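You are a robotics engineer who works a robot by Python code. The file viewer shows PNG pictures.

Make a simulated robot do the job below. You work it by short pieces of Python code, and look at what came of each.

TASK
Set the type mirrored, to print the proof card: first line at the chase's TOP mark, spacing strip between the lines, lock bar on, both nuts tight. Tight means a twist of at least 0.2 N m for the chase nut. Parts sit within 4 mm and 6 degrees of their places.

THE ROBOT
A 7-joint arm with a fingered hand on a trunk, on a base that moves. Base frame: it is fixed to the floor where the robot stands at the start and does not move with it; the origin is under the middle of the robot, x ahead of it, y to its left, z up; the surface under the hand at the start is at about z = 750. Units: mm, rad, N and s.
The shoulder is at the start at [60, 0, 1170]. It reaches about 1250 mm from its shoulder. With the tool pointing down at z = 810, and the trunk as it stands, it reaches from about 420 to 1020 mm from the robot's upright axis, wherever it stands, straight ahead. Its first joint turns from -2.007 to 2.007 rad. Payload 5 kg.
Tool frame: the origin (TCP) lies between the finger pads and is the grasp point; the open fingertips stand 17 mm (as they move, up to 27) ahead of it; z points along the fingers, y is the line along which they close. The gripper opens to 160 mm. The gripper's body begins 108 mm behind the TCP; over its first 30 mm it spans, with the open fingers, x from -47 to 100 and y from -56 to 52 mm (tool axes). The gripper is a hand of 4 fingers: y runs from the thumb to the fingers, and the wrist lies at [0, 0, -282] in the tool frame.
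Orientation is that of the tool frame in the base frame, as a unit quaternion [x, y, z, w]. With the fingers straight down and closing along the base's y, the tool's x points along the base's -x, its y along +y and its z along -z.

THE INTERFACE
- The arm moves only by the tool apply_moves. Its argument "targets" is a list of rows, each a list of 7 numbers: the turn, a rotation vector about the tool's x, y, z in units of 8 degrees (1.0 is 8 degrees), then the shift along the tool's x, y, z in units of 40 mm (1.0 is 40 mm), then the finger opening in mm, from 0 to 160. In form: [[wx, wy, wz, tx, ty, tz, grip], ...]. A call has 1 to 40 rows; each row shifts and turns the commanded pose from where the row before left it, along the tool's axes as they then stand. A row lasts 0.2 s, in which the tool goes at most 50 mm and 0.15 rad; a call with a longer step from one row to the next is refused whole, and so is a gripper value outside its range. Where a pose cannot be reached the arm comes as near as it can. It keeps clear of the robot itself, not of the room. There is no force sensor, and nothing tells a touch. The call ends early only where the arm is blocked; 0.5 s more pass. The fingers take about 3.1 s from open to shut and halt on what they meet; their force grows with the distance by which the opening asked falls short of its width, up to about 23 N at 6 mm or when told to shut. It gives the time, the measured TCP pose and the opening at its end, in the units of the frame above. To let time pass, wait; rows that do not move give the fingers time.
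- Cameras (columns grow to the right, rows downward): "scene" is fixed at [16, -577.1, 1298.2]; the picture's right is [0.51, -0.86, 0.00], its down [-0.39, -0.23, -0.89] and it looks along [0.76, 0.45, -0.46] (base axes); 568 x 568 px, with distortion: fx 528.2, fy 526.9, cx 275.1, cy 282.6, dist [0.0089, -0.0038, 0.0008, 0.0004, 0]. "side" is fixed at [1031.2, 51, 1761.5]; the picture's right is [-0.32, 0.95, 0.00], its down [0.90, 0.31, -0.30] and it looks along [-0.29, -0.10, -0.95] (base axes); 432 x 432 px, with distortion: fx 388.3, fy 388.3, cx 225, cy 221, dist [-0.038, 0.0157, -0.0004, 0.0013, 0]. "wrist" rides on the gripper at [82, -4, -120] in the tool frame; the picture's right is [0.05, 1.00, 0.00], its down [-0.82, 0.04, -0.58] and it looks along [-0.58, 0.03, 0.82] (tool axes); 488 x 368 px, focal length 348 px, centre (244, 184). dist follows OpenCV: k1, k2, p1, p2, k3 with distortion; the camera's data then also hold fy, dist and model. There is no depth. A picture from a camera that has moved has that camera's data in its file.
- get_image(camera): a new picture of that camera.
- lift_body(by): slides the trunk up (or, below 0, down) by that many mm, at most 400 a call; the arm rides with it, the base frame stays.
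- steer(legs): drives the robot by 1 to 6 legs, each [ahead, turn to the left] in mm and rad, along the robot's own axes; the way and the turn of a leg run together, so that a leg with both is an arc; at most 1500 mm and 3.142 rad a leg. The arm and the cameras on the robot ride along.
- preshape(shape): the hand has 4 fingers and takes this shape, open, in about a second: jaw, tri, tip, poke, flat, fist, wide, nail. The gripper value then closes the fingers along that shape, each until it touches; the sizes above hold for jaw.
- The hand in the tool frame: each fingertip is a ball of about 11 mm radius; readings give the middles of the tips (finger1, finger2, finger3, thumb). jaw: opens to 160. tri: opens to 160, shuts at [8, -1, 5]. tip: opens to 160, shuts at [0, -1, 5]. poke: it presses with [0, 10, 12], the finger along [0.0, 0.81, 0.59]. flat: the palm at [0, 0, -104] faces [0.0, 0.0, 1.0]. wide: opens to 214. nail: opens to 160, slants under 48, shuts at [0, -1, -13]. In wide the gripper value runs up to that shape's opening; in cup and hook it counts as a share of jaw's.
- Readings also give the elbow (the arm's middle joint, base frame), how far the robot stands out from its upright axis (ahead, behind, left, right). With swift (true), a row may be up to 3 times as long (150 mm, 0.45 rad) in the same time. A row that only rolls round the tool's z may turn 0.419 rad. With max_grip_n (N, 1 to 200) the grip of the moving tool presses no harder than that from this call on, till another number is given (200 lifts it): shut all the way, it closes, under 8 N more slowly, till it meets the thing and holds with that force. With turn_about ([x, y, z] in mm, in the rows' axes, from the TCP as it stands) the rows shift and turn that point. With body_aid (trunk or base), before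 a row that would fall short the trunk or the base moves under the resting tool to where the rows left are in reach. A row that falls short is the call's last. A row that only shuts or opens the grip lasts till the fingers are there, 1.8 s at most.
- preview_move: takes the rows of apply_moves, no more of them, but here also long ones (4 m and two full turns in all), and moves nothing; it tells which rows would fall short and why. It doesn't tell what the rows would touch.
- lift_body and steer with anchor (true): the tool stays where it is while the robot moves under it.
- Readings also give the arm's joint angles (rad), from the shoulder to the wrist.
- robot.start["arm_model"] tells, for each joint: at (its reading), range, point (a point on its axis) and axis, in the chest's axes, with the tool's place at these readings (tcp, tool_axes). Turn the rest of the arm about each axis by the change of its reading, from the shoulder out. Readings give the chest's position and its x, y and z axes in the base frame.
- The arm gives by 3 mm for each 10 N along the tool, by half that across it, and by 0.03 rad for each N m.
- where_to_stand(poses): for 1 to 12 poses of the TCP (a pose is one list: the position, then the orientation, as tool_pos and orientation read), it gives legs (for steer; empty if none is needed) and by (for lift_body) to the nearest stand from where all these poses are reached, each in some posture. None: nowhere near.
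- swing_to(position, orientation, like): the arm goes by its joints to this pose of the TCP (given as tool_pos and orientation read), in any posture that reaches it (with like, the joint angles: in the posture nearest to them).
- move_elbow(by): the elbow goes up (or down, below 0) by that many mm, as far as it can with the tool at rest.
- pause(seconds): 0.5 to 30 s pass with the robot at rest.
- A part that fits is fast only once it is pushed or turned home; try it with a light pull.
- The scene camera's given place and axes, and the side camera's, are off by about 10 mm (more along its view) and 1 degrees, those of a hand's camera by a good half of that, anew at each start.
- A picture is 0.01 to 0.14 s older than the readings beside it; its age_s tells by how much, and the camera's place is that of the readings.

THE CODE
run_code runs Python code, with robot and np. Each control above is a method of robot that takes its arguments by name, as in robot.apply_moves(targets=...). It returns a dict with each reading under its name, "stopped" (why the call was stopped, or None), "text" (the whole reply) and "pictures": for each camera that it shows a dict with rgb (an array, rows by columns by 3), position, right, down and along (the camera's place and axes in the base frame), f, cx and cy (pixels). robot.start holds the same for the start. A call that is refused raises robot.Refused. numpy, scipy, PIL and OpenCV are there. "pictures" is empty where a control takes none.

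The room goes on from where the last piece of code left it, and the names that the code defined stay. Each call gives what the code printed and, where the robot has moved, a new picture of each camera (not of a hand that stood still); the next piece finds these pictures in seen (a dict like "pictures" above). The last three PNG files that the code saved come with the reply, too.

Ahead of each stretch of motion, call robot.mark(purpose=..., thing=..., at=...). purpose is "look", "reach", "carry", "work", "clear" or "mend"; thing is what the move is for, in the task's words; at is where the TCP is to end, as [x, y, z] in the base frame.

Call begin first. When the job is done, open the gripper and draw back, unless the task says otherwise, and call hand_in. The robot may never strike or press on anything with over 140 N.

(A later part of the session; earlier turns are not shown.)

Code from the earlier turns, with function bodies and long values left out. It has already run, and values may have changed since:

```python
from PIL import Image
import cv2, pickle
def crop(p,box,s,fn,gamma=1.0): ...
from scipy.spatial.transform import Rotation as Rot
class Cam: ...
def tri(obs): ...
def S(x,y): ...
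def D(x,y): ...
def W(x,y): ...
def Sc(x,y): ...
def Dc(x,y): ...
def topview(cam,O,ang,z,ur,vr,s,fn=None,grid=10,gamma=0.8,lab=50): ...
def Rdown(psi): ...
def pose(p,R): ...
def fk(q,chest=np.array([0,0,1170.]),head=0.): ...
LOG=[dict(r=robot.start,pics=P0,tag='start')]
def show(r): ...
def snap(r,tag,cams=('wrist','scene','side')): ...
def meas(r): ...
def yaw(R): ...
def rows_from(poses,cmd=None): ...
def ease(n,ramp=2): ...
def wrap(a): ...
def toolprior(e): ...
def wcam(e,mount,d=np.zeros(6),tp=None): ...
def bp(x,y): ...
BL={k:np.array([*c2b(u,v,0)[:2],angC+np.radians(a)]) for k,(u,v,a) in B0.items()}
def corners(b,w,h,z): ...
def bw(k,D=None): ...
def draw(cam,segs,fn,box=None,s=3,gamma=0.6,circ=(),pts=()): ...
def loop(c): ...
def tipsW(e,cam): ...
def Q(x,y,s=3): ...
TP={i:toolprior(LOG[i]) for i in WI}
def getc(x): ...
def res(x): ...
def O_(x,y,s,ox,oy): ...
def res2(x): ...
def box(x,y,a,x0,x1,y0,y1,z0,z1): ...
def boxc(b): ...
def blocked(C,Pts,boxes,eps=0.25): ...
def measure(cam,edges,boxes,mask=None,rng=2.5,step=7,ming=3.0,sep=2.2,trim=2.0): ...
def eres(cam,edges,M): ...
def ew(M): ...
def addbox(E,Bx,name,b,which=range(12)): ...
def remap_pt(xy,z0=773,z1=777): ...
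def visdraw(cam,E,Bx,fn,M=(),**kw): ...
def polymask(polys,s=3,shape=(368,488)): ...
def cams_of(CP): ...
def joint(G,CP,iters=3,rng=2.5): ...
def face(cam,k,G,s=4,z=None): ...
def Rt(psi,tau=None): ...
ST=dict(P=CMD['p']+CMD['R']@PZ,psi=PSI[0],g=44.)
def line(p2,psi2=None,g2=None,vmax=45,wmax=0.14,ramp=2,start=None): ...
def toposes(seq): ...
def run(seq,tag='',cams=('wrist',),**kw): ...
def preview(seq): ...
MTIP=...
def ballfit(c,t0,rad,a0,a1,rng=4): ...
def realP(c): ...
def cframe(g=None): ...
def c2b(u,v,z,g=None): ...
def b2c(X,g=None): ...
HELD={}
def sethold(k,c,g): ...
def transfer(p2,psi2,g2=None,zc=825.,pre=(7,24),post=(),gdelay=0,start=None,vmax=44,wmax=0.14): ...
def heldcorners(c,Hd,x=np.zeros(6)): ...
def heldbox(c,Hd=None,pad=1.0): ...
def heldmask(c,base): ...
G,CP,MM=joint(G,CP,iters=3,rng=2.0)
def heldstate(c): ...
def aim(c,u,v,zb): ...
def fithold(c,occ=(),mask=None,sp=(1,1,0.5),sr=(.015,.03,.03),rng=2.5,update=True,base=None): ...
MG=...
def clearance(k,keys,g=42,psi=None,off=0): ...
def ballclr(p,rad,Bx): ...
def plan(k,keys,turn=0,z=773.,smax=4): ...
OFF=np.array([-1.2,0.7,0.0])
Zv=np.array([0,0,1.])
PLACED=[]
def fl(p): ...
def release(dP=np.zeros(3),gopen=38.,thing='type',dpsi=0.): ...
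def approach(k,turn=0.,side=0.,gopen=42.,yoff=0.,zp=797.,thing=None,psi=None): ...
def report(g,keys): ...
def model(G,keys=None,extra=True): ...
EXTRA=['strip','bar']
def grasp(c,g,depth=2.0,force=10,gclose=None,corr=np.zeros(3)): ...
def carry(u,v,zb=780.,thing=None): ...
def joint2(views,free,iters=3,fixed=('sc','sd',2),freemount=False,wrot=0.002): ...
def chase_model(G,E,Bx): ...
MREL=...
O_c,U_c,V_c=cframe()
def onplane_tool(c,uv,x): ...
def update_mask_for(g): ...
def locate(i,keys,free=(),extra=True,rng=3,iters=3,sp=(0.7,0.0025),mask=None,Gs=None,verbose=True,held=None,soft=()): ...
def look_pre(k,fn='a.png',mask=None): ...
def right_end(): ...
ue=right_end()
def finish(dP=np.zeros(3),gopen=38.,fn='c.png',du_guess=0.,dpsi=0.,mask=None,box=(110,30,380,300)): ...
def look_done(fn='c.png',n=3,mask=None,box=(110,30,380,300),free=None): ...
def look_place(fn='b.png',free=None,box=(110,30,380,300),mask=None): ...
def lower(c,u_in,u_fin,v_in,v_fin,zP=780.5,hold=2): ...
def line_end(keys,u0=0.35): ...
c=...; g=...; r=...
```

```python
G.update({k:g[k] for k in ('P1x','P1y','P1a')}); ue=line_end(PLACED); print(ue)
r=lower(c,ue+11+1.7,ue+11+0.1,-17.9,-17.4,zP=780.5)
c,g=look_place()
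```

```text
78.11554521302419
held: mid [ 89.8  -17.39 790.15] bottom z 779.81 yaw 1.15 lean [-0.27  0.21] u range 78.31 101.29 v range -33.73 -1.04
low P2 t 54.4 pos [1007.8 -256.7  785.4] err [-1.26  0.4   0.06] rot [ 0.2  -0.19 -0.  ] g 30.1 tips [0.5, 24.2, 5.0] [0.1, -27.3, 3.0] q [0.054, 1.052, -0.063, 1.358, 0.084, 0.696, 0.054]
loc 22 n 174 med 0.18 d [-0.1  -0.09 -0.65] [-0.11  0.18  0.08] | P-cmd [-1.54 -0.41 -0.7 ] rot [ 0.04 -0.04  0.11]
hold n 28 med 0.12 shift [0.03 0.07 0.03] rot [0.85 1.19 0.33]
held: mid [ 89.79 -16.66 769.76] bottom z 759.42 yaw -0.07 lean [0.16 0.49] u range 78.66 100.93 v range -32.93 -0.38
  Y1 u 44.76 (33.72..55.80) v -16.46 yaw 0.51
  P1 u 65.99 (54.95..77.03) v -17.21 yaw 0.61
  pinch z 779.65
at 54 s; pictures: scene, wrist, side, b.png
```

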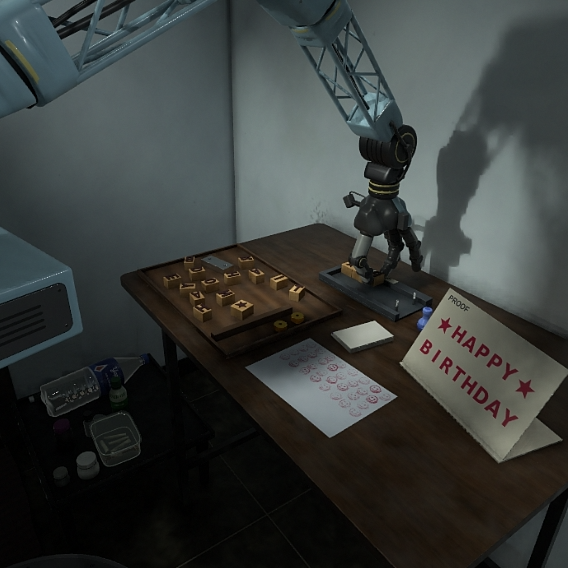

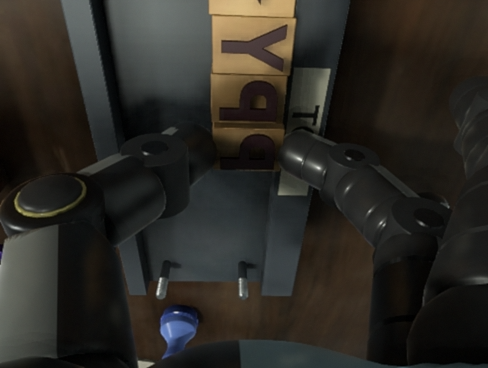

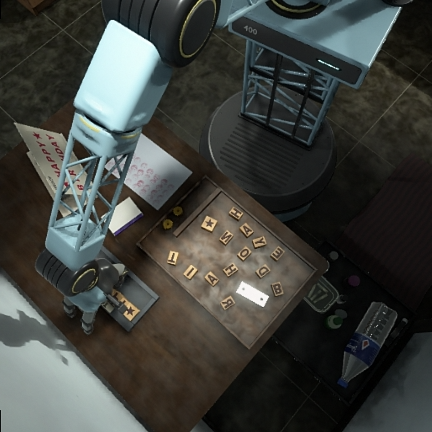

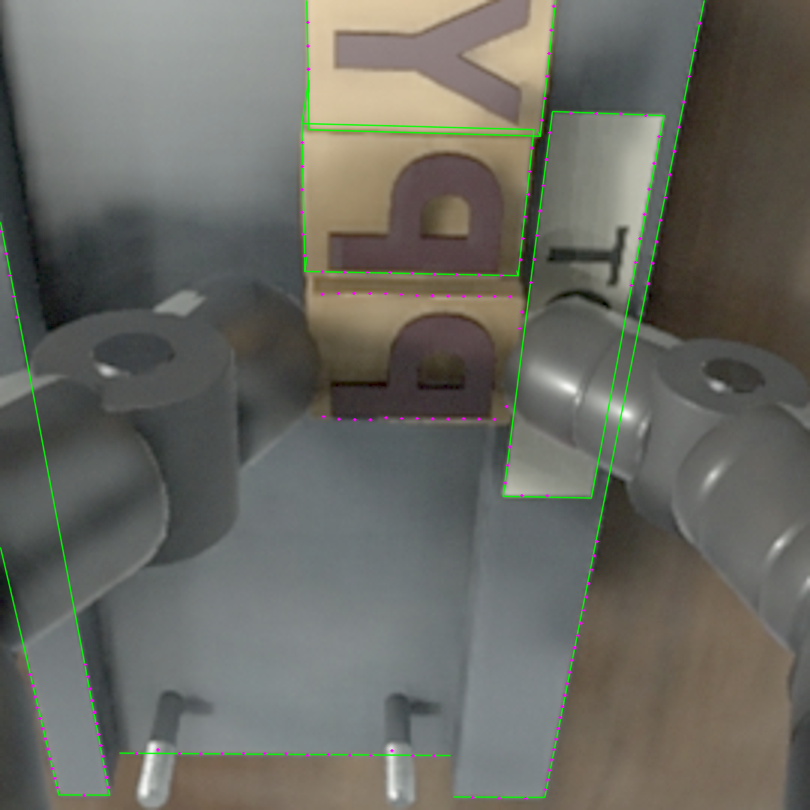

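```python
_measure=measure
def purple(cam):
    im=cv2.GaussianBlur(cam.rgb.astype(np.float32),(0,0),0.8); R_,G_,B_=im[...,0],im[...,1],im[...,2]
    m=(R_>G_*1.10)&(B_>G_*0.93)&(R_>12); m=cv2.morphologyEx(m.astype(np.uint8),cv2.MORPH_OPEN,np.ones((3,3),np.uint8))
    return cv2.dilate(m,np.ones((5,5),np.uint8))>0
def measure(cam,edges,boxes,mask=None,**kw):
    M=_measure(cam,edges,boxes,mask,**kw)
    if cam.rgb.shape[1]!=488: return M
    pm=purple(cam); return [m for m in M if m[0][0] in('strip','ch','lab','bar') or not pm[int(round(m[2][1])),int(round(m[2][0]))]]
im=LOG[-1]['pics']['wrist']['rgb'].copy(); im[purple(LOG[-1]['cam'])]=(255,0,255); im2=LOG[14]['pics']['wrist']['rgb'].copy(); im2[purple(LOG[14]['cam'])]=(255,0,255); Image.fromarray(np.hstack([im,im2])).save('b.png')
c,g=finish(-1.0*U_c+0.5*Zv)
if abs(b2c(np.array([G['P2x'],G['P2y'],0]))[0]-89)<1.2:
    r=approach('A1',gopen=39.,yoff=-1.2); c,g=look_pre('A1',mask=MREL)
```

```text
release t 56.1 pos [1008.5 -257.1  785.5] err [-0.93 -0.92 -0.34] rot [ 0.2  -0.19 -0.  ] g 38.9 tips [-0.1, 28.7, 6.0] [0.1, -31.6, 4.4] q [0.054, 1.049, -0.063, 1.361, 0.084, 0.696, 0.054]
loc 23 n 181 med 0.19 d [-0.31  0.9  -0.74] [-0.07  0.14  0.05] | P-cmd [-2.08 -0.35 -0.62] rot [ 0.07 -0.01  0.09]
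  Y1 u 44.76 (33.72..55.80) v -16.46 yaw 0.50
  P1 u 67.08 (56.04..78.12) v -17.25 yaw 0.62
  P2 u 88.73 (77.69..99.77) v -16.73 yaw 0.07
pre A1 t 59.7 pos [893.3 -22.6 802.4] err [-0.63 -0.37  0.4 ] rot [-0.27 -0.17 -0.23] g 38.7 tips [0.7, 30.2, 6.0] [-0.2, -31.4, 5.0] q [-0.56, 0.909, -0.457, 1.794, 0.606, 0.592, 1.574]
loc 24 n 299 med 0.19 d [ 0.46  0.35 -0.33] [ 0.07 -0.02 -0.05] | P-cmd [-0.71 -0.33  0.32] rot [-0.13 -0.16 -0.31]
  moved by [0.11, 0.14] -0.12
at 60 s; pictures: scene, wrist, side, b.png, c.png, a.png
```

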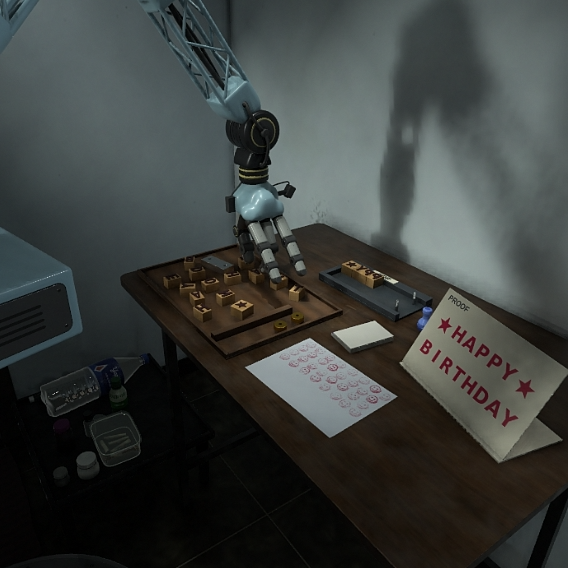

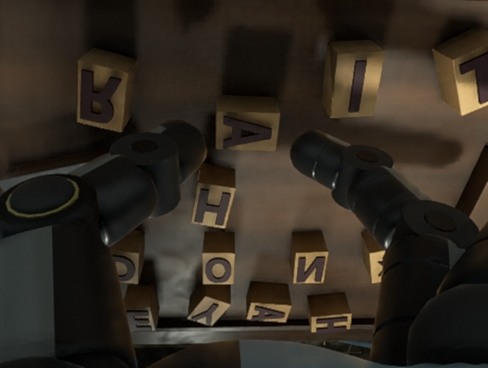

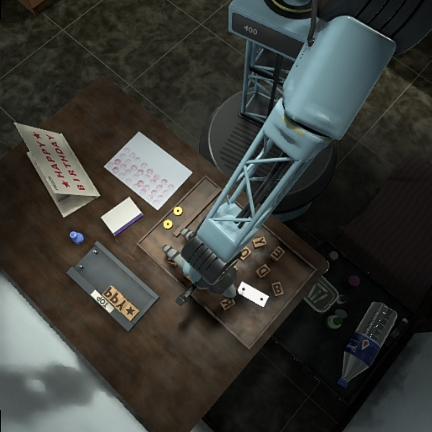

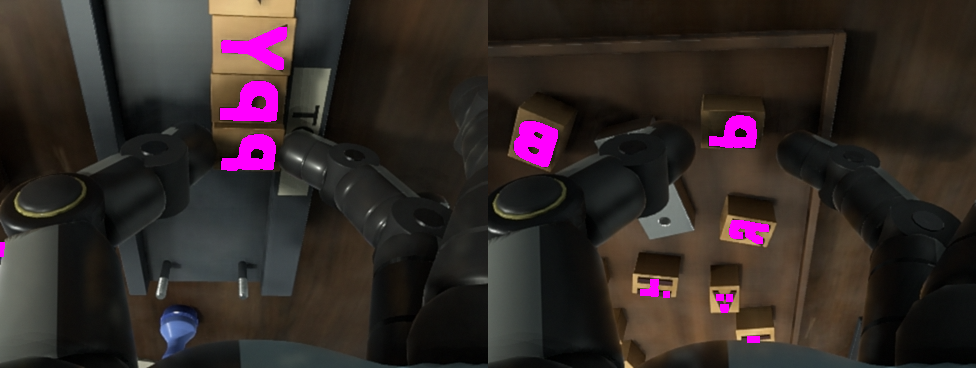

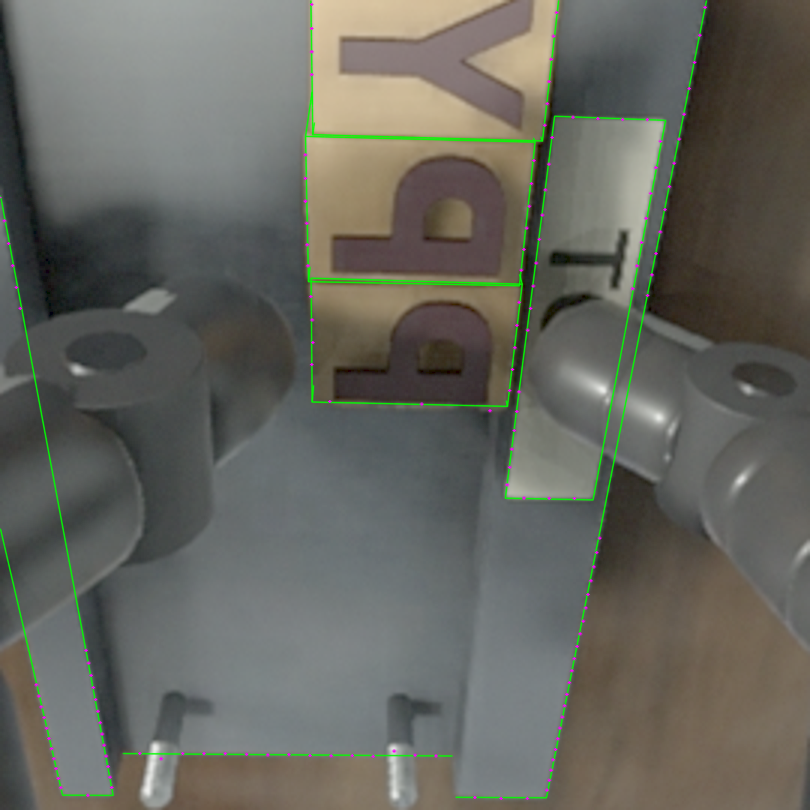

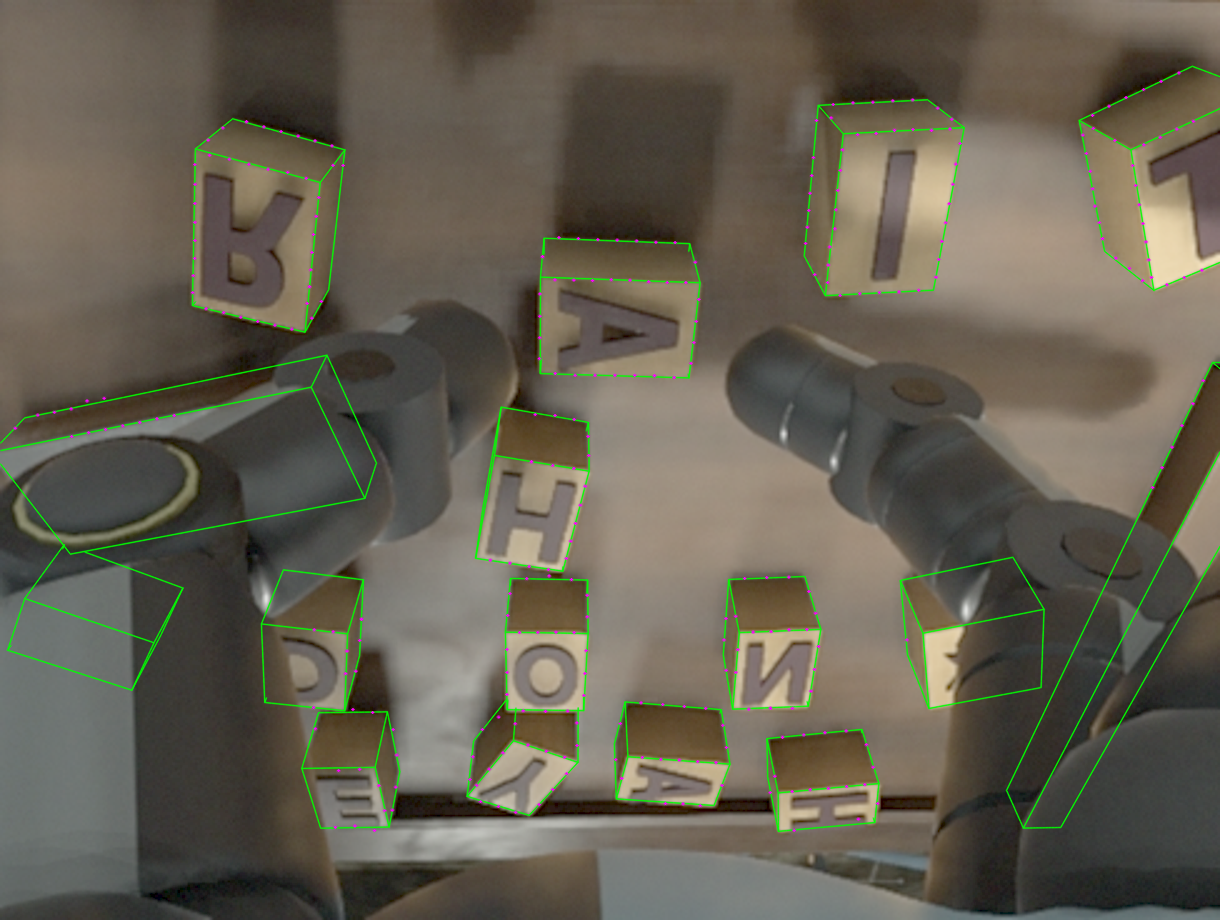

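```python
OFFC=np.array([-2.3,0.3,-0.2])
def place_line1(vfin=-17.5):
    k=HELD['k']; w=HELD['w']; ue=line_end(PLACED)
    r=carry(ue+w/2+1.5,-17.9); c,g=look_place()
    m,zb,a=heldstate(c)
    if abs(m[0]-(ue+w/2+1.5))>3 or abs(m[1]+17.9)>3 or abs(zb-780)>3 or abs(a)>0.08: print('CHECK'); return None
    ue=max(ue,min(ue+1.0,b2c(np.array([g[PLACED[-1]+'x'],g[PLACED[-1]+'y'],0]))[0]+bw(PLACED[-1],G)/2)); print('line end',ue)
    r=lower(c,ue+w/2+1.6,ue+w/2-0.5,-18.0,vfin,zP=780.9)
    return look_place()
r,c,g=grasp(c,g,depth=2.2)
if 26<r['grip_width']<31.5: out=place_line1()
```

```text
grip A1 t 62.1 pos [892.5 -19.7 778.7] err [-1.05  1.36  0.53] rot [-0.07 -0.33 -0.2 ] g 29.8 tips [0.2, 25.2, 5.5] [0.7, -24.9, 4.4] q [-0.548, 0.942, -0.435, 1.787, 0.621, 0.562, 1.562]
loc 25 n 260 med 0.2 d [ 0.26 -0.06  0.31] [-0.03  0.05 -0.05] | P-cmd [-1.28  0.84  1.14] rot [-0.07 -0.14 -0.31]
  pushed by [0.14, 1.33] -0.2  depth 1.38
in hand: top centre [0.58 0.78 3.65]
hover A1 t 65.9 pos [1000.6 -275.6  806.2] err [1.48 1.87 1.7 ] rot [ 0.01 -0.31 -0.44] g 29.9 tips [-0.4, 25.1, 5.5] [0.7, -24.9, 4.4] q [0.079, 1.018, -0.065, 1.379, 0.08, 0.709, 0.024]
loc 26 n 132 med 0.21 d [-0.33 -2.04  1.22] [ 1.5   0.02 -0.56] | P-cmd [ 0.15 -1.42  3.32] rot [ 1.46 -0.19 -0.97]
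hold n 43 med 0.14 shift [ 0.48 -0.21 -0.11] rot [-0.8  -0.49 -0.34]
held: mid [112.77 -15.1  793.99] bottom z 783.65 yaw -0.66 lean [ 0.28 -0.15] u range 101.41 124.14 v range -31.32 1.13
  P1 u 67.89 (56.85..78.93) v -15.60 yaw -0.33
  P2 u 90.83 (79.79..101.87) v -15.69 yaw -0.65
  pinch z 802.82
held: mid [112.77 -15.1  793.99] bottom z 783.65 yaw -0.66 lean [ 0.28 -0.15] u range 101.41 124.14 v range -31.32 1.13
CHECK
at 66 s; pictures: scene, wrist, side, b.png
```

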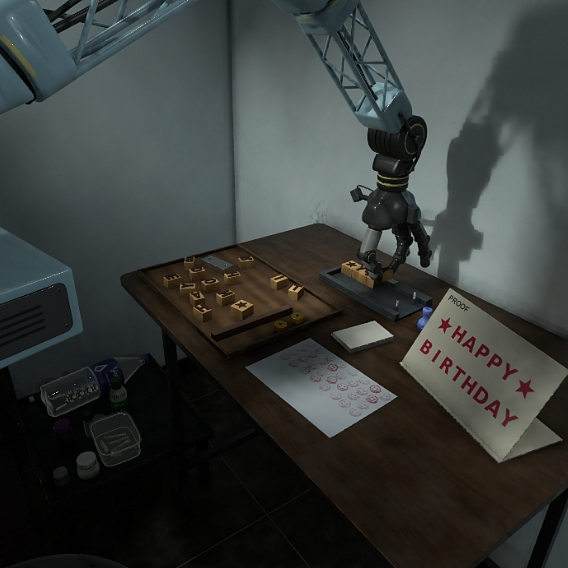

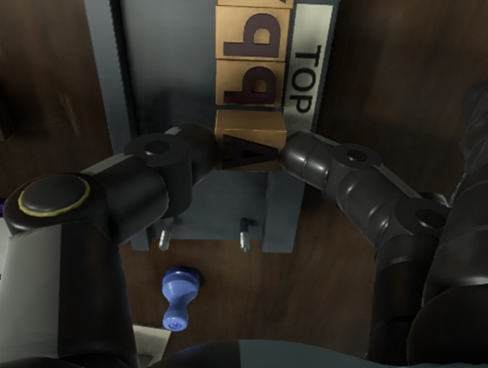

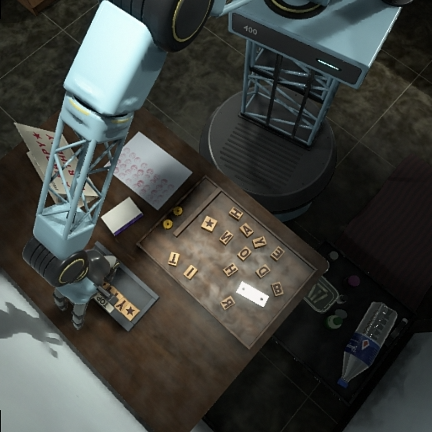

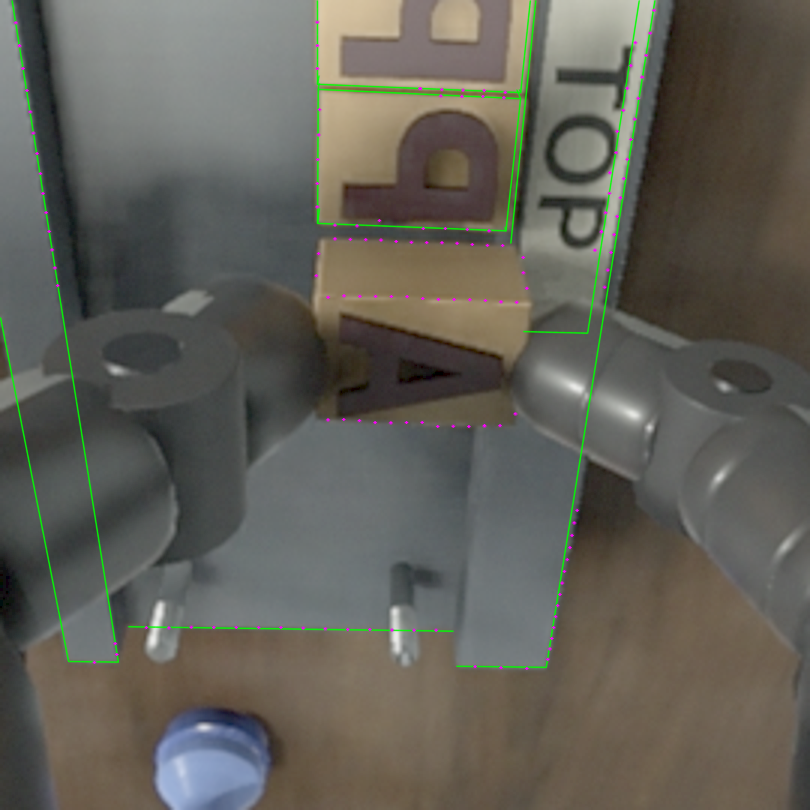

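```python
def coarse(e,i,keys,extra,mask,held,Gs):
    c=wcam(e,CP['mount'],np.zeros(6),TP[i]); E,Bx=model(Gs,keys,extra); Bx=Bx+(held(c) if held else [])
    Pn=[];Nn=[]; mk=cv2.dilate(mask.astype(np.uint8),np.ones((7,7),np.uint8))>0
    for A,B in E.values():
        if ((np.array([A,B])-c.C)@c.R[2]).min()<30: continue
        a,b=c.proj(A),c.proj(B); L=np.linalg.norm(b-a)
        if L<6 or L>2000: continue
        t=(np.arange(int(L/4))+.5)/int(L/4); P=A+(B-A)*t[:,None]; q=c.proj(P); ok=(q[:,0]>9)&(q[:,0]<478)&(q[:,1]>9)&(q[:,1]<358)
        P=P[ok];q=q[ok]
        if not len(P): continue
        ok=~blocked(c.C,P,Bx)&~mk[q[:,1].astype(int),q[:,0].astype(int)]; d=(b-a)/L; Pn+=list(P[ok]); Nn+=[[-d[1],d[0]]]*int(ok.sum())
    Pn=np.array(Pn);Nn=np.array(Nn); im=cv2.GaussianBlur(np.sqrt(c.rgb.astype(np.float32)),(0,0),0.9); gx=cv2.Sobel(im,cv2.CV_32F,1,0)/8; gy=cv2.Sobel(im,cv2.CV_32F,0,1)/8
    best=[]
    for dx in np.arange(-3.5,3.6,.5):
        for dy in np.arange(-3.5,3.6,.5):
            for dz in (-2,-1,0,1,2):
                q=c.proj(Pn-[dx,dy,dz]).astype(np.float32); X_,Y_=q[:,:1],q[:,1:]
                gn=np.linalg.norm(cv2.remap(gx,X_,Y_,cv2.INTER_LINEAR)[:,0]*Nn[:,:1]+cv2.remap(gy,X_,Y_,cv2.INTER_LINEAR)[:,0]*Nn[:,1:],axis=1)
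                best.append((np.minimum(gn,0.8).mean()*np.exp(-(dx*dx+dy*dy+dz*dz)/150),dx,dy,dz))
    return np.r_[max(best)[1:],0,0,0]
_locate=locate
def locate(i,keys,free=(),extra=True,rng=3,mask=None,held=None,**kw):
    e=LOG[i]
    if 'd' not in e:
        p,R=toolprior(e); pc,Rc,_=e['cmd']; off=OFFC if pc[0]>900 and pc[1]<-150 else OFF
        TP[i]=(0.65*p+0.35*(pc+off),Rot.from_matrix([R,Rc]).mean(weights=[.7,.3]).as_matrix())
        e['d']=coarse(e,i,keys,extra,MTIP if mask is None else mask,held,G)
    return _locate(i,keys,free,extra=extra,rng=2.5,mask=mask,held=held,**kw)
LOG[-1].pop('d'); HELD.update({k:v for k,v in HELD['0'].items()})
c,g=look_place()
```

```text
loc 26 n 150 med 0.16 d [-0.53 -0.79 -0.98] [-0.01  0.05 -0.03] | P-cmd [-1.03 -0.36  0.31] rot [-0.04 -0.1  -0.32]
hold n 43 med 0.14 shift [ 0.48 -0.21 -0.11] rot [-0.79 -0.48 -0.34]
held: mid [112.45 -16.52 790.96] bottom z 780.62 yaw -0.00 lean [-0.23 -0.33] u range 101.30 123.61 v range -32.70 -0.33
  P1 u 67.08 (56.04..78.12) v -17.31 yaw 0.51
  P2 u 88.59 (77.55..99.63) v -16.87 yaw 0.35
  pinch z 799.82
at 66 s; pictures: b.png
```

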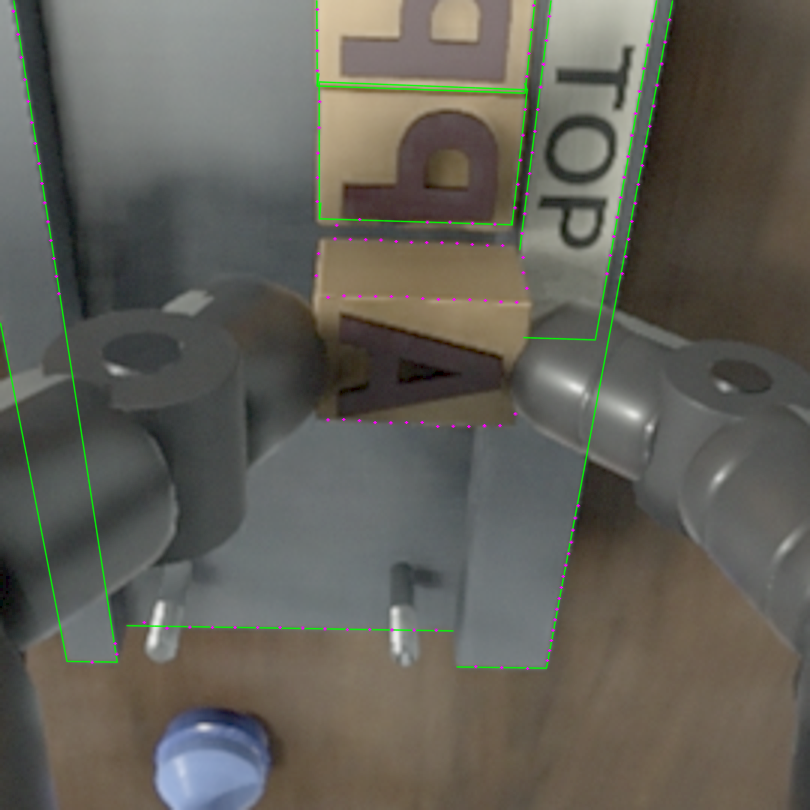

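```python
SS=np.array([-1.8,-0.15,-0.3])   # settled offset of the real pinch from the commanded one, in the chase
def drift(c):
    e=LOG[-1]; d=SS-(realP(c)-ST['P']); O,U,V=cframe(); return 0.7*(d@U),0.7*(d@V),0.7*d[2]
du,dv,dz=drift(c); print(du,dv,dz); ue=100.15
r=lower(c,ue+11+1.5,ue+11-0.3-du,-17.5,-16.7-dv,zP=780.4-dz)
c,g=look_place()
```

```text
0.06523048102201759 -0.5580027263470342 -0.43043467909285255
held: mid [112.45 -16.52 790.96] bottom z 780.62 yaw -0.00 lean [-0.23 -0.33] u range 101.30 123.61 v range -32.70 -0.33
low A1 t 67.4 pos [ 998.2 -276.1  786.1] err [-1.9  -0.04  0.59] rot [ 0.04 -0.15 -0.44] g 29.9 tips [-0.4, 25.1, 5.5] [0.7, -24.9, 4.4] q [0.08, 1.045, -0.063, 1.37, 0.082, 0.693, 0.024]
loc 27 n 177 med 0.19 d [ 0.06 -0.04 -0.32] [-0.06  0.09 -0.1 ] | P-cmd [-1.87 -0.4   0.14] rot [-0.05  0.07 -0.39]
hold n 26 med 0.18 shift [ 0.03  0.02 -0.22] rot [-0.89 -0.15 -0.36]
held: mid [111.15 -16.76 772.02] bottom z 761.69 yaw 0.28 lean [-0.32 -0.59] u range 99.87 122.44 v range -33.12 -0.39
  P1 u 67.08 (56.04..78.12) v -17.25 yaw 0.46
  P2 u 87.79 (76.75..98.83) v -16.75 yaw 0.21
  pinch z 780.66
at 67 s; pictures: scene, wrist, side, b.png
```

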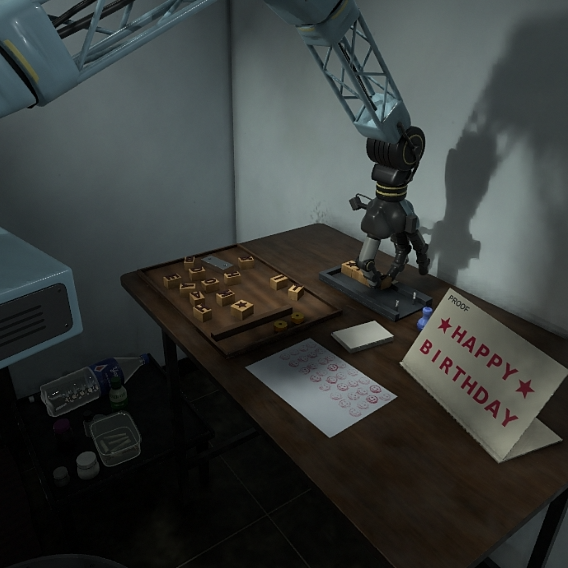

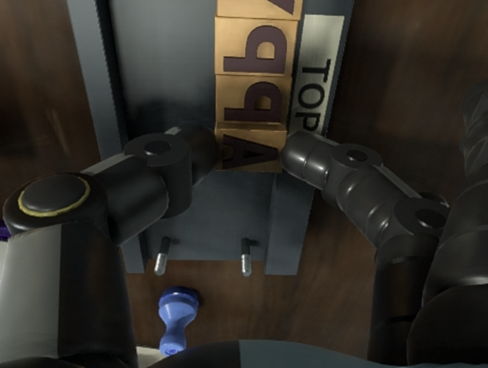

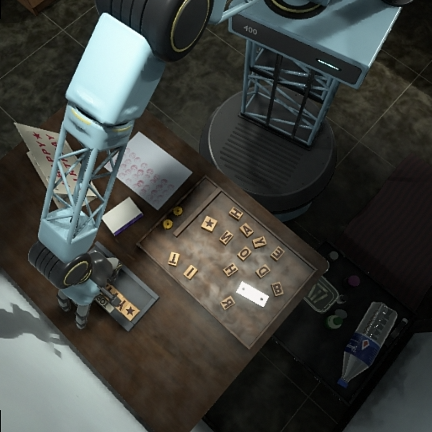

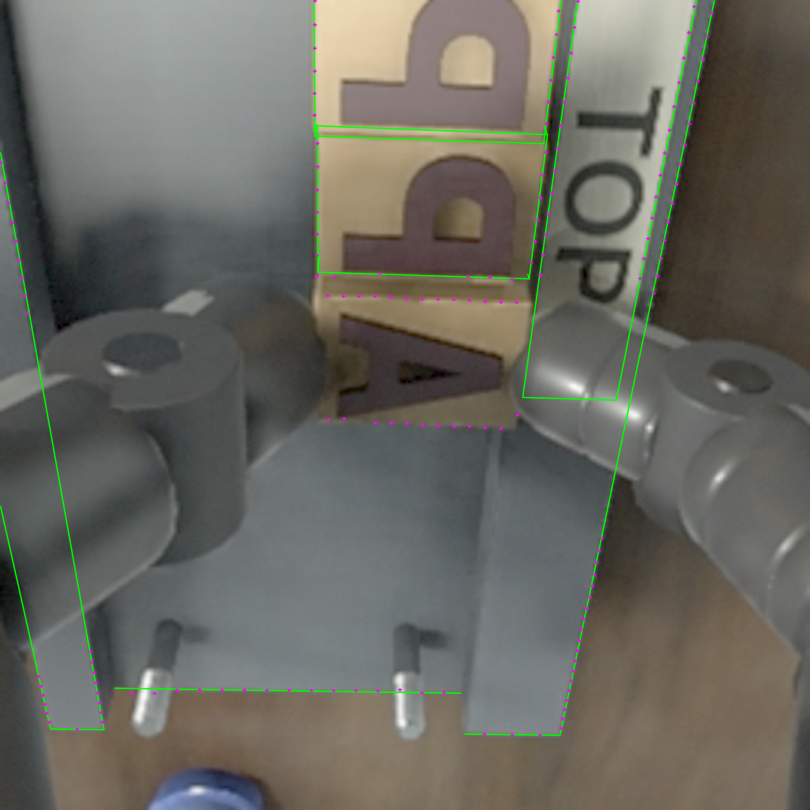

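```python
G['P2x'],G['P2y']=c2b(89.1,-16.75,0)[:2]
c,g=finish()
def tipclr(p,y,sg,Bx):
    rad,sl=(10.,np.radians(40)) if sg>0 else (12.,np.radians(27)); ax=np.r_[sg*y*np.sin(sl),np.cos(sl)]; dors=np.r_[sg*y*np.cos(sl),-np.sin(sl)]
    return min([ballclr(p,rad,Bx)]+[ballclr(p+ax*t+dors*1.0,rad,Bx) for t in (2,5,8,12,16)]+[ballclr(p-ax*5+dors*9,2.2,Bx)])
def plan(k,keys,turn=0,z=774.,ss=(-6,-4,-2,0,2,4,6)):
    psi=G[k+'a']+turn; y=np.array([np.cos(psi),np.sin(psi)]); x=np.array([-y[1],y[0]]); wd=G['h'] if abs(np.cos(turn))>.5 else bw(k,G)
    _,Bx=model(G,[q for q in keys if q!=k],EXTRA); C=np.array([G[k+'x'],G[k+'y']]); out=[]
    for s in ss:
        r=[]
        for rad,sg in ((10,1),(12,-1)):
            gs=np.arange(0.25,5.01,.25); v=[min(gp,tipclr(np.r_[C+s*x+sg*(wd/2+gp+rad)*y,z],y,sg,Bx)) for gp in gs]; j=int(np.argmax(v)); r+=[float(gs[j]),round(float(v[j]),1)]
        out.append((s,r))
    return out
left=[k for k in BL if k not in PLACED]
for k,t in (('H2',0),('S1',0),('Y2',np.pi/2),('A2',0),('D',0),('H1',0),('T',0),('R',0),('I',0),('B',0)):
    print(k,round(np.degrees(t)),plan(k,left,t)); left=[q for q in left if q!=k]
```

```text
release t 68.9 pos [ 998.2 -275.9  786.1] err [-1.9   0.16  0.59] rot [ 0.04 -0.15 -0.44] g 37.7 tips [-0.5, 29.2, 6.3] [0.3, -31.0, 3.6] q [0.08, 1.045, -0.063, 1.37, 0.082, 0.693, 0.024]
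loc 28 n 203 med 0.18 d [ 0.09  0.01 -0.24] [-0.06  0.1  -0.08] | P-cmd [-1.83 -0.25  0.22] rot [-0.05  0.08 -0.37]
  P1 u 66.49 (55.45..77.53) v -17.27 yaw 0.39
  P2 u 88.57 (77.53..99.61) v -16.73 yaw 0.23
  A1 u 111.38 (100.34..122.42) v -17.03 yaw 0.06
H2 0 [(-6, [0.25, -3.9, 5.0, 5.0]), (-4, [0.25, -3.1, 5.0, 5.0]), (-2, [0.25, -2.0, 5.0, 5.0]), (0, [0.25, -0.5, 5.0, 5.0]), (2, [1.0, 0.8, 5.0, 5.0]), (4, [2.25, 2.2, 5.0, 5.0]), (6, [4.0, 3.8, 5.0, 5.0])]
S1 0 [(-6, [2.0, 2.0, 3.25, 3.1]), (-4, [2.25, 2.2, 3.0, 2.9]), (-2, [2.5, 2.5, 2.75, 2.7]), (0, [2.75, 2.7, 2.5, 2.5]), (2, [3.0, 3.0, 2.25, 2.2]), (4, [3.25, 3.2, 2.0, 2.0]), (6, [3.5, 3.5, 1.75, 1.8])]
Y2 90 [(-6, [2.25, 2.0, 3.5, 3.4]), (-4, [0.75, 0.6, 4.25, 4.2]), (-2, [0.25, -0.9, 5.0, 5.0]), (0, [0.25, -2.4, 5.0, 5.0]), (2, [0.25, -3.6, 5.0, 5.0]), (4, [0.25, -4.3, 5.0, 5.0]), (6, [0.25, -4.9, 5.0, 5.0])]
A2 0 [(-6, [5.0, 5.0, 5.0, 5.0]), (-4, [5.0, 5.0, 5.0, 5.0]), (-2, [5.0, 5.0, 5.0, 5.0]), (0, [5.0, 5.0, 5.0, 5.0]), (2, [5.0, 5.0, 5.0, 5.0]), (4, [5.0, 5.0, 5.0, 5.0]), (6, [5.0, 5.0, 5.0, 5.0])]
D 0 [(-6, [2.25, 2.2, 3.75, 3.8]), (-4, [2.0, 1.8, 4.25, 4.2]), (-2, [1.75, 1.6, 4.75, 4.6]), (0, [1.5, 1.5, 5.0, 5.0]), (2, [1.25, 1.2, 5.0, 5.0]), (4, [1.25, 1.1, 5.0, 5.0]), (6, [1.0, 1.0, 5.0, 5.0])]
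H1 0 [(-6, [0.75, 0.7, 5.0, 5.0]), (-4, [0.25, -0.0, 5.0, 5.0]), (-2, [0.25, -0.7, 5.0, 5.0]), (0, [0.25, -1.0, 5.0, 5.0]), (2, [0.25, -1.2, 5.0, 5.0]), (4, [0.25, -1.4, 5.0, 5.0]), (6, [0.25, -1.7, 5.0, 5.0])]
T 0 [(-6, [5.0, 5.0, 5.0, 5.0]), (-4, [5.0, 5.0, 5.0, 5.0]), (-2, [5.0, 5.0, 5.0, 5.0]), (0, [5.0, 5.0, 5.0, 5.0]), (2, [5.0, 5.0, 5.0, 5.0]), (4, [5.0, 5.0, 5.0, 5.0]), (6, [5.0, 5.0, 5.0, 5.0])]
R 0 [(-6, [2.25, 2.0, 5.0, 5.0]), (-4, [1.75, 1.6, 5.0, 5.0]), (-2, [1.25, 1.2, 5.0, 5.0]), (0, [0.75, 0.8, 5.0, 5.0]), (2, [0.25, 0.2, 5.0, 5.0]), (4, [0.25, -0.4, 5.0, 5.0]), (6, [0.25, -1.2, 5.0, 5.0])]
I 0 [(-6, [5.0, 5.0, 5.0, 5.0]), (-4, [5.0, 5.0, 5.0, 5.0]), (-2, [5.0, 5.0, 5.0, 5.0]), (0, [5.0, 5.0, 5.0, 5.0]), (2, [5.0, 5.0, 5.0, 5.0]), (4, [5.0, 5.0, 5.0, 5.0]), (6, [5.0, 5.0, 5.0, 5.0])]
B 0 [(-6, [5.0, 5.0, 5.0, 5.0]), (-4, [5.0, 5.0, 5.0, 5.0]), (-2, [5.0, 5.0, 5.0, 5.0]), (0, [5.0, 5.0, 5.0, 5.0]), (2, [5.0, 5.0, 5.0, 5.0]), (4, [5.0, 5.0, 5.0, 5.0]), (6, [5.0, 5.0, 5.0, 5.0])]
at 69 s; pictures: scene, wrist, side, c.png
```

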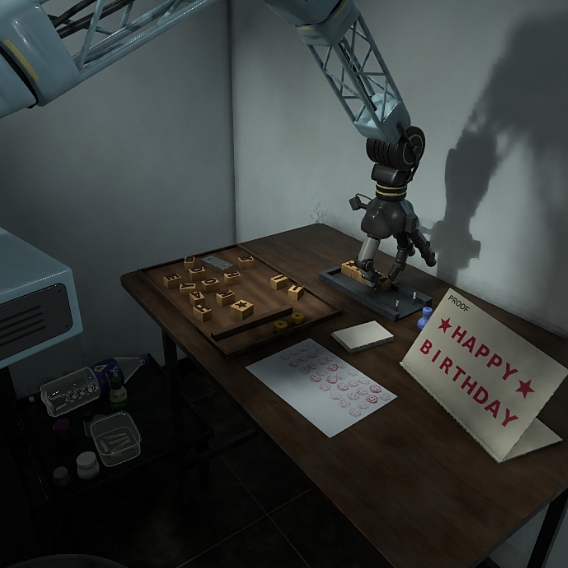

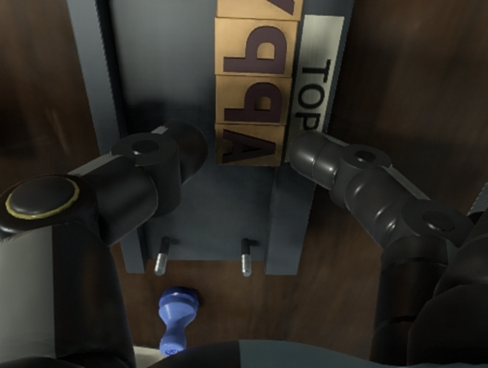

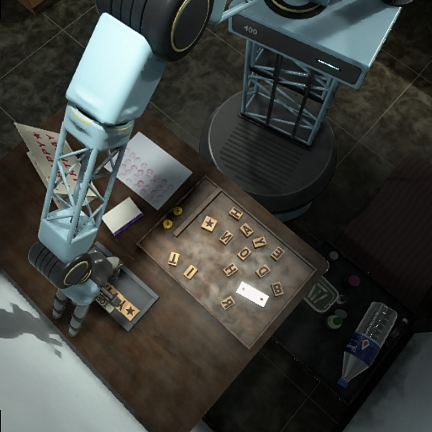

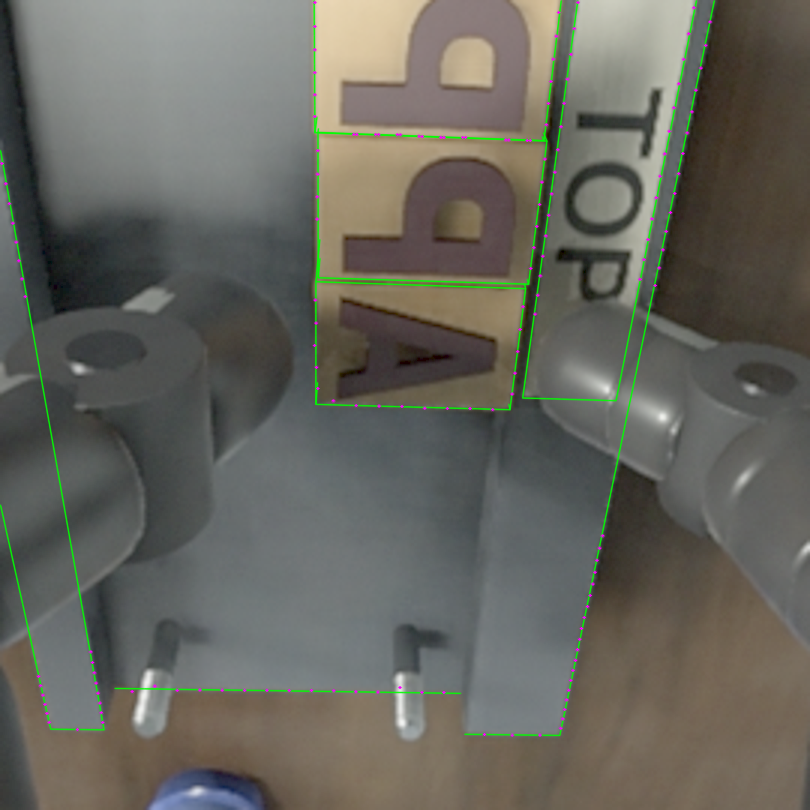

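```python
OFF=np.array([-0.9,0.7,0.7])
G['H2a']=wrap(G['H2a']); G['H1a']=wrap(G['H1a']); print(np.degrees([G['H2a'],G['H1a'],G['S1a']]))
r=approach('H2',side=4.,gopen=38.,yoff=-0.8); c,g=look_pre('H2',mask=MREL)
print(plan('H2',[k for k in BL if k not in PLACED],ss=(3,4,5)))
```

```text
[ 73.52 144.01 -98.22]
pre H2 t 72.8 pos [701.1 -14.5 800.4] err [-0.13  3.7  -0.9 ] rot [-0.05 -0.16 -0.32] g 37.8 tips [-0.5, 29.2, 6.3] [0.3, -31.0, 3.6] q [-0.049, 0.688, 0.173, 2.306, -0.497, 0.162, -0.798]
loc 29 n 163 med 0.15 d [-0.61  0.05 -0.58] [-0.1  -0.21 -0.21] | P-cmd [-0.87  1.92 -0.38] rot [-0.16 -0.36 -0.48]
  moved by [-0.14, 0.05] -0.72
[(3, [1.5, 1.3, 5.0, 5.0]), (4, [2.25, 2.0, 5.0, 5.0]), (5, [3.0, 2.8, 5.0, 5.0])]
at 73 s; pictures: scene, wrist, side, a.png
```

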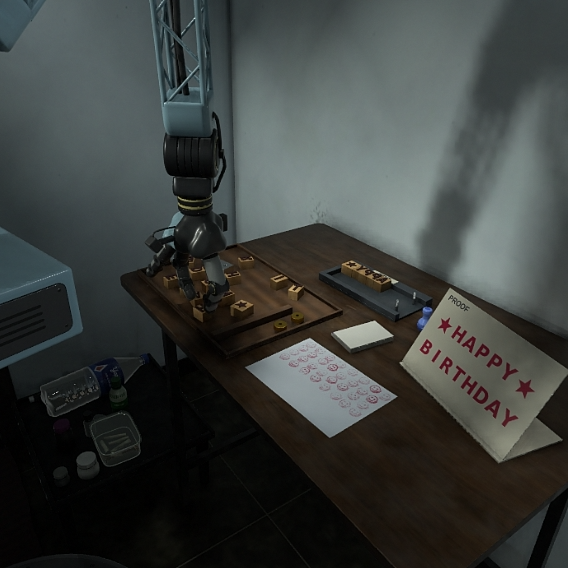

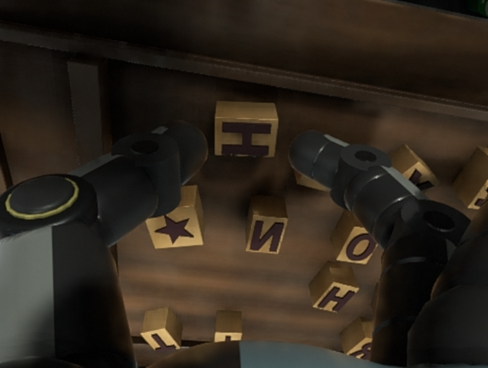

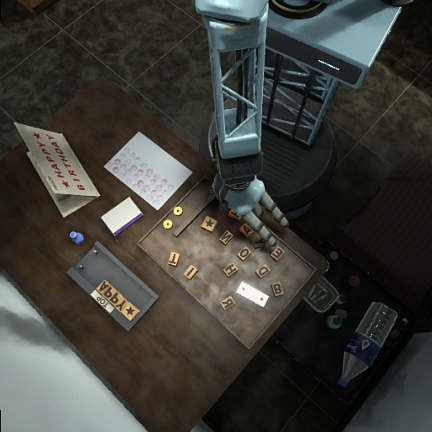

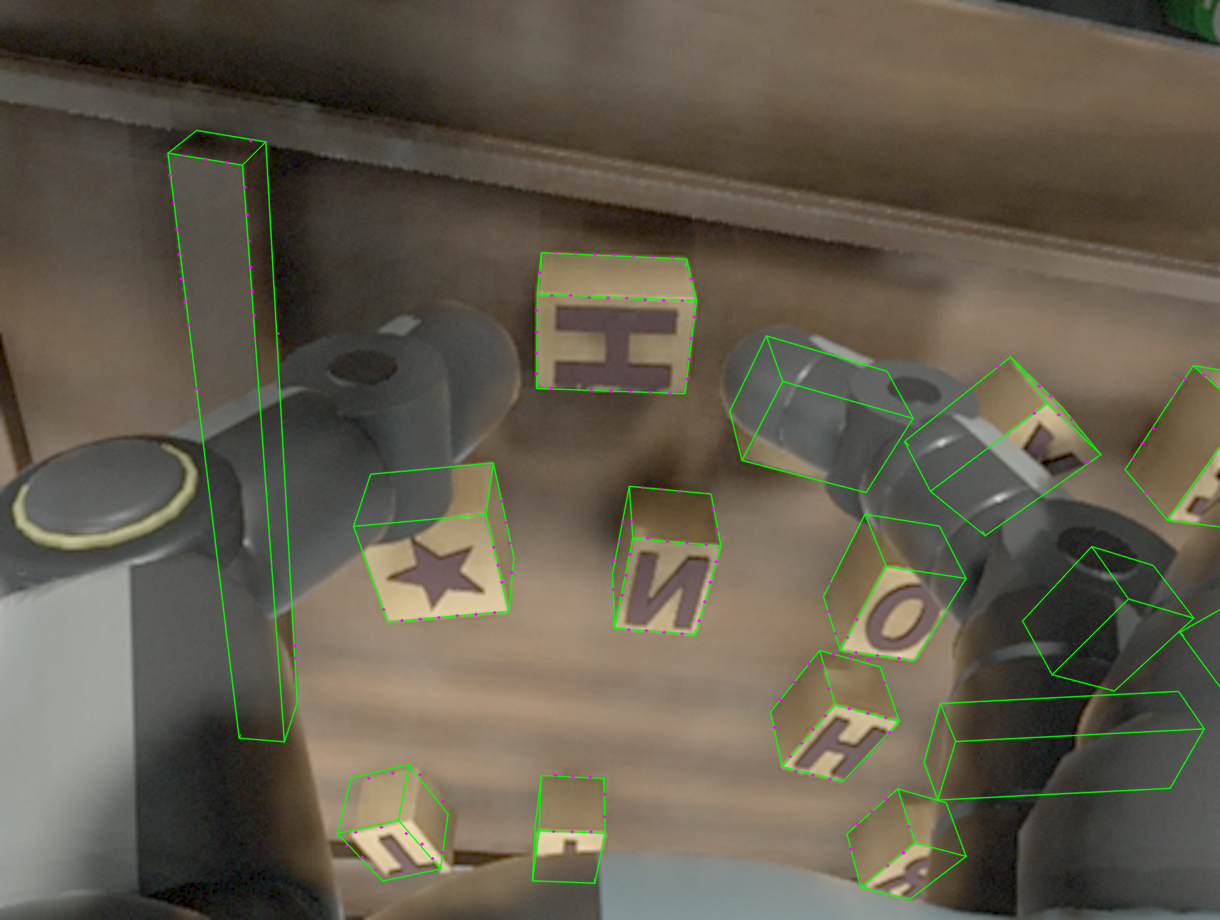

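```python
def place_line1(ue=None):
    k=HELD['k']; w=HELD['w']; ue=ue or line_end(PLACED[-1:])
    r=carry(ue+w/2+1.5,-17.9); c,g=look_place(fn='a.png')
    m,zb,a=heldstate(c)
    if abs(m[0]-(ue+w/2+1.5))>3 or abs(m[1]+17.9)>3 or abs(zb-780)>3 or abs(a)>0.08 or np.abs(np.degrees(LOG[-1]['d'][3:])).max()>0.5: print('CHECK'); return None
    du,dv,dz=drift(c)
    r=lower(c,ue+w/2+1.6,ue+w/2-0.4-du,-17.7,-16.5-dv,zP=780.4-dz)
    return look_place()
r,c,g=grasp(c,g,depth=2.4)
if 26<r['grip_width']<31.5: out=place_line1()
```

```text
grip H2 t 75.2 pos [700.9 -18.3 780.5] err [-0.16  1.01  1.83] rot [-0.07 -0.27 -0.29] g 29.0 tips [0.3, 23.2, 5.9] [0.1, -25.8, 3.0] q [-0.077, 0.733, 0.134, 2.297, -0.508, 0.119, -0.789]
loc 30 n 143 med 0.22 d [-0.27  0.14 -0.54] [-0.01 -0.18 -0.1 ] | P-cmd [-1.02  0.95  0.84] rot [-0.07 -0.36 -0.3 ]
  pushed by [0.09, -1.52] 0.22  depth 1.18
in hand: top centre [-4.4   0.38  3.86]
hover H2 t 79.1 pos [ 991.  -292.9  805.8] err [-1.91  0.86  1.08] rot [ 0.1   0.16 -0.43] g 29.0 tips [0.3, 23.2, 5.9] [0.1, -25.8, 3.0] q [0.106, 1.014, -0.056, 1.382, 0.07, 0.712, 0.012]
loc 31 n 169 med 0.15 d [-0.88 -0.76  0.05] [-0.09  0.06  0.  ] | P-cmd [-3.03 -0.43  0.67] rot [-0.08  0.15 -0.28]
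hold n 36 med 0.17 shift [-0.6   0.04  0.89] rot [-0.33  1.7  -0.41]
held: mid [136.29 -18.21 790.34] bottom z 780.01 yaw 0.20 lean [ 0.69 -0.07] u range 124.86 147.73 v range -34.31 -2.12
  P2 u 88.61 (77.57..99.65) v -16.81 yaw 0.27
  A1 u 111.37 (100.33..122.41) v -17.09 yaw -0.06
  pinch z 800.40
held: mid [136.29 -18.21 790.34] bottom z 780.01 yaw 0.20 lean [ 0.69 -0.07] u range 124.86 147.73 v range -34.31 -2.12
held: mid [136.29 -18.21 790.34] bottom z 780.01 yaw 0.20 lean [ 0.69 -0.07] u range 124.86 147.73 v range -34.31 -2.12
low H2 t 80.6 pos [ 994.  -291.   786.7] err [-0.86  0.6   1.3 ] rot [ 0.04 -0.16 -0.23] g 29.0 tips [0.3, 23.2, 5.9] [0.1, -25.8, 3.0] q [0.105, 1.045, -0.056, 1.368, 0.072, 0.695, 0.014]
loc 32 n 201 med 0.19 d [-0.73 -0.84 -0.05] [-0.04  0.24  0.04] | P-cmd [-2.13 -0.65  0.76] rot [-0.07  0.19 -0.09]
hold n 19 med 0.19 shift [0.54 0.02 0.14] rot [ 0.13  2.02 -2.38]
held: mid [132.54 -16.33 770.99] bottom z 760.67 yaw 2.63 lean [1.39 0.04] u range 120.10 144.97 v range -32.86 0.21
  P2 u 88.58 (77.54..99.62) v -16.73 yaw 0.29
  A1 u 111.38 (100.34..122.42) v -17.16 yaw -0.07
  pinch z 781.17
at 81 s; pictures: scene, wrist, side, a.png, b.png
```

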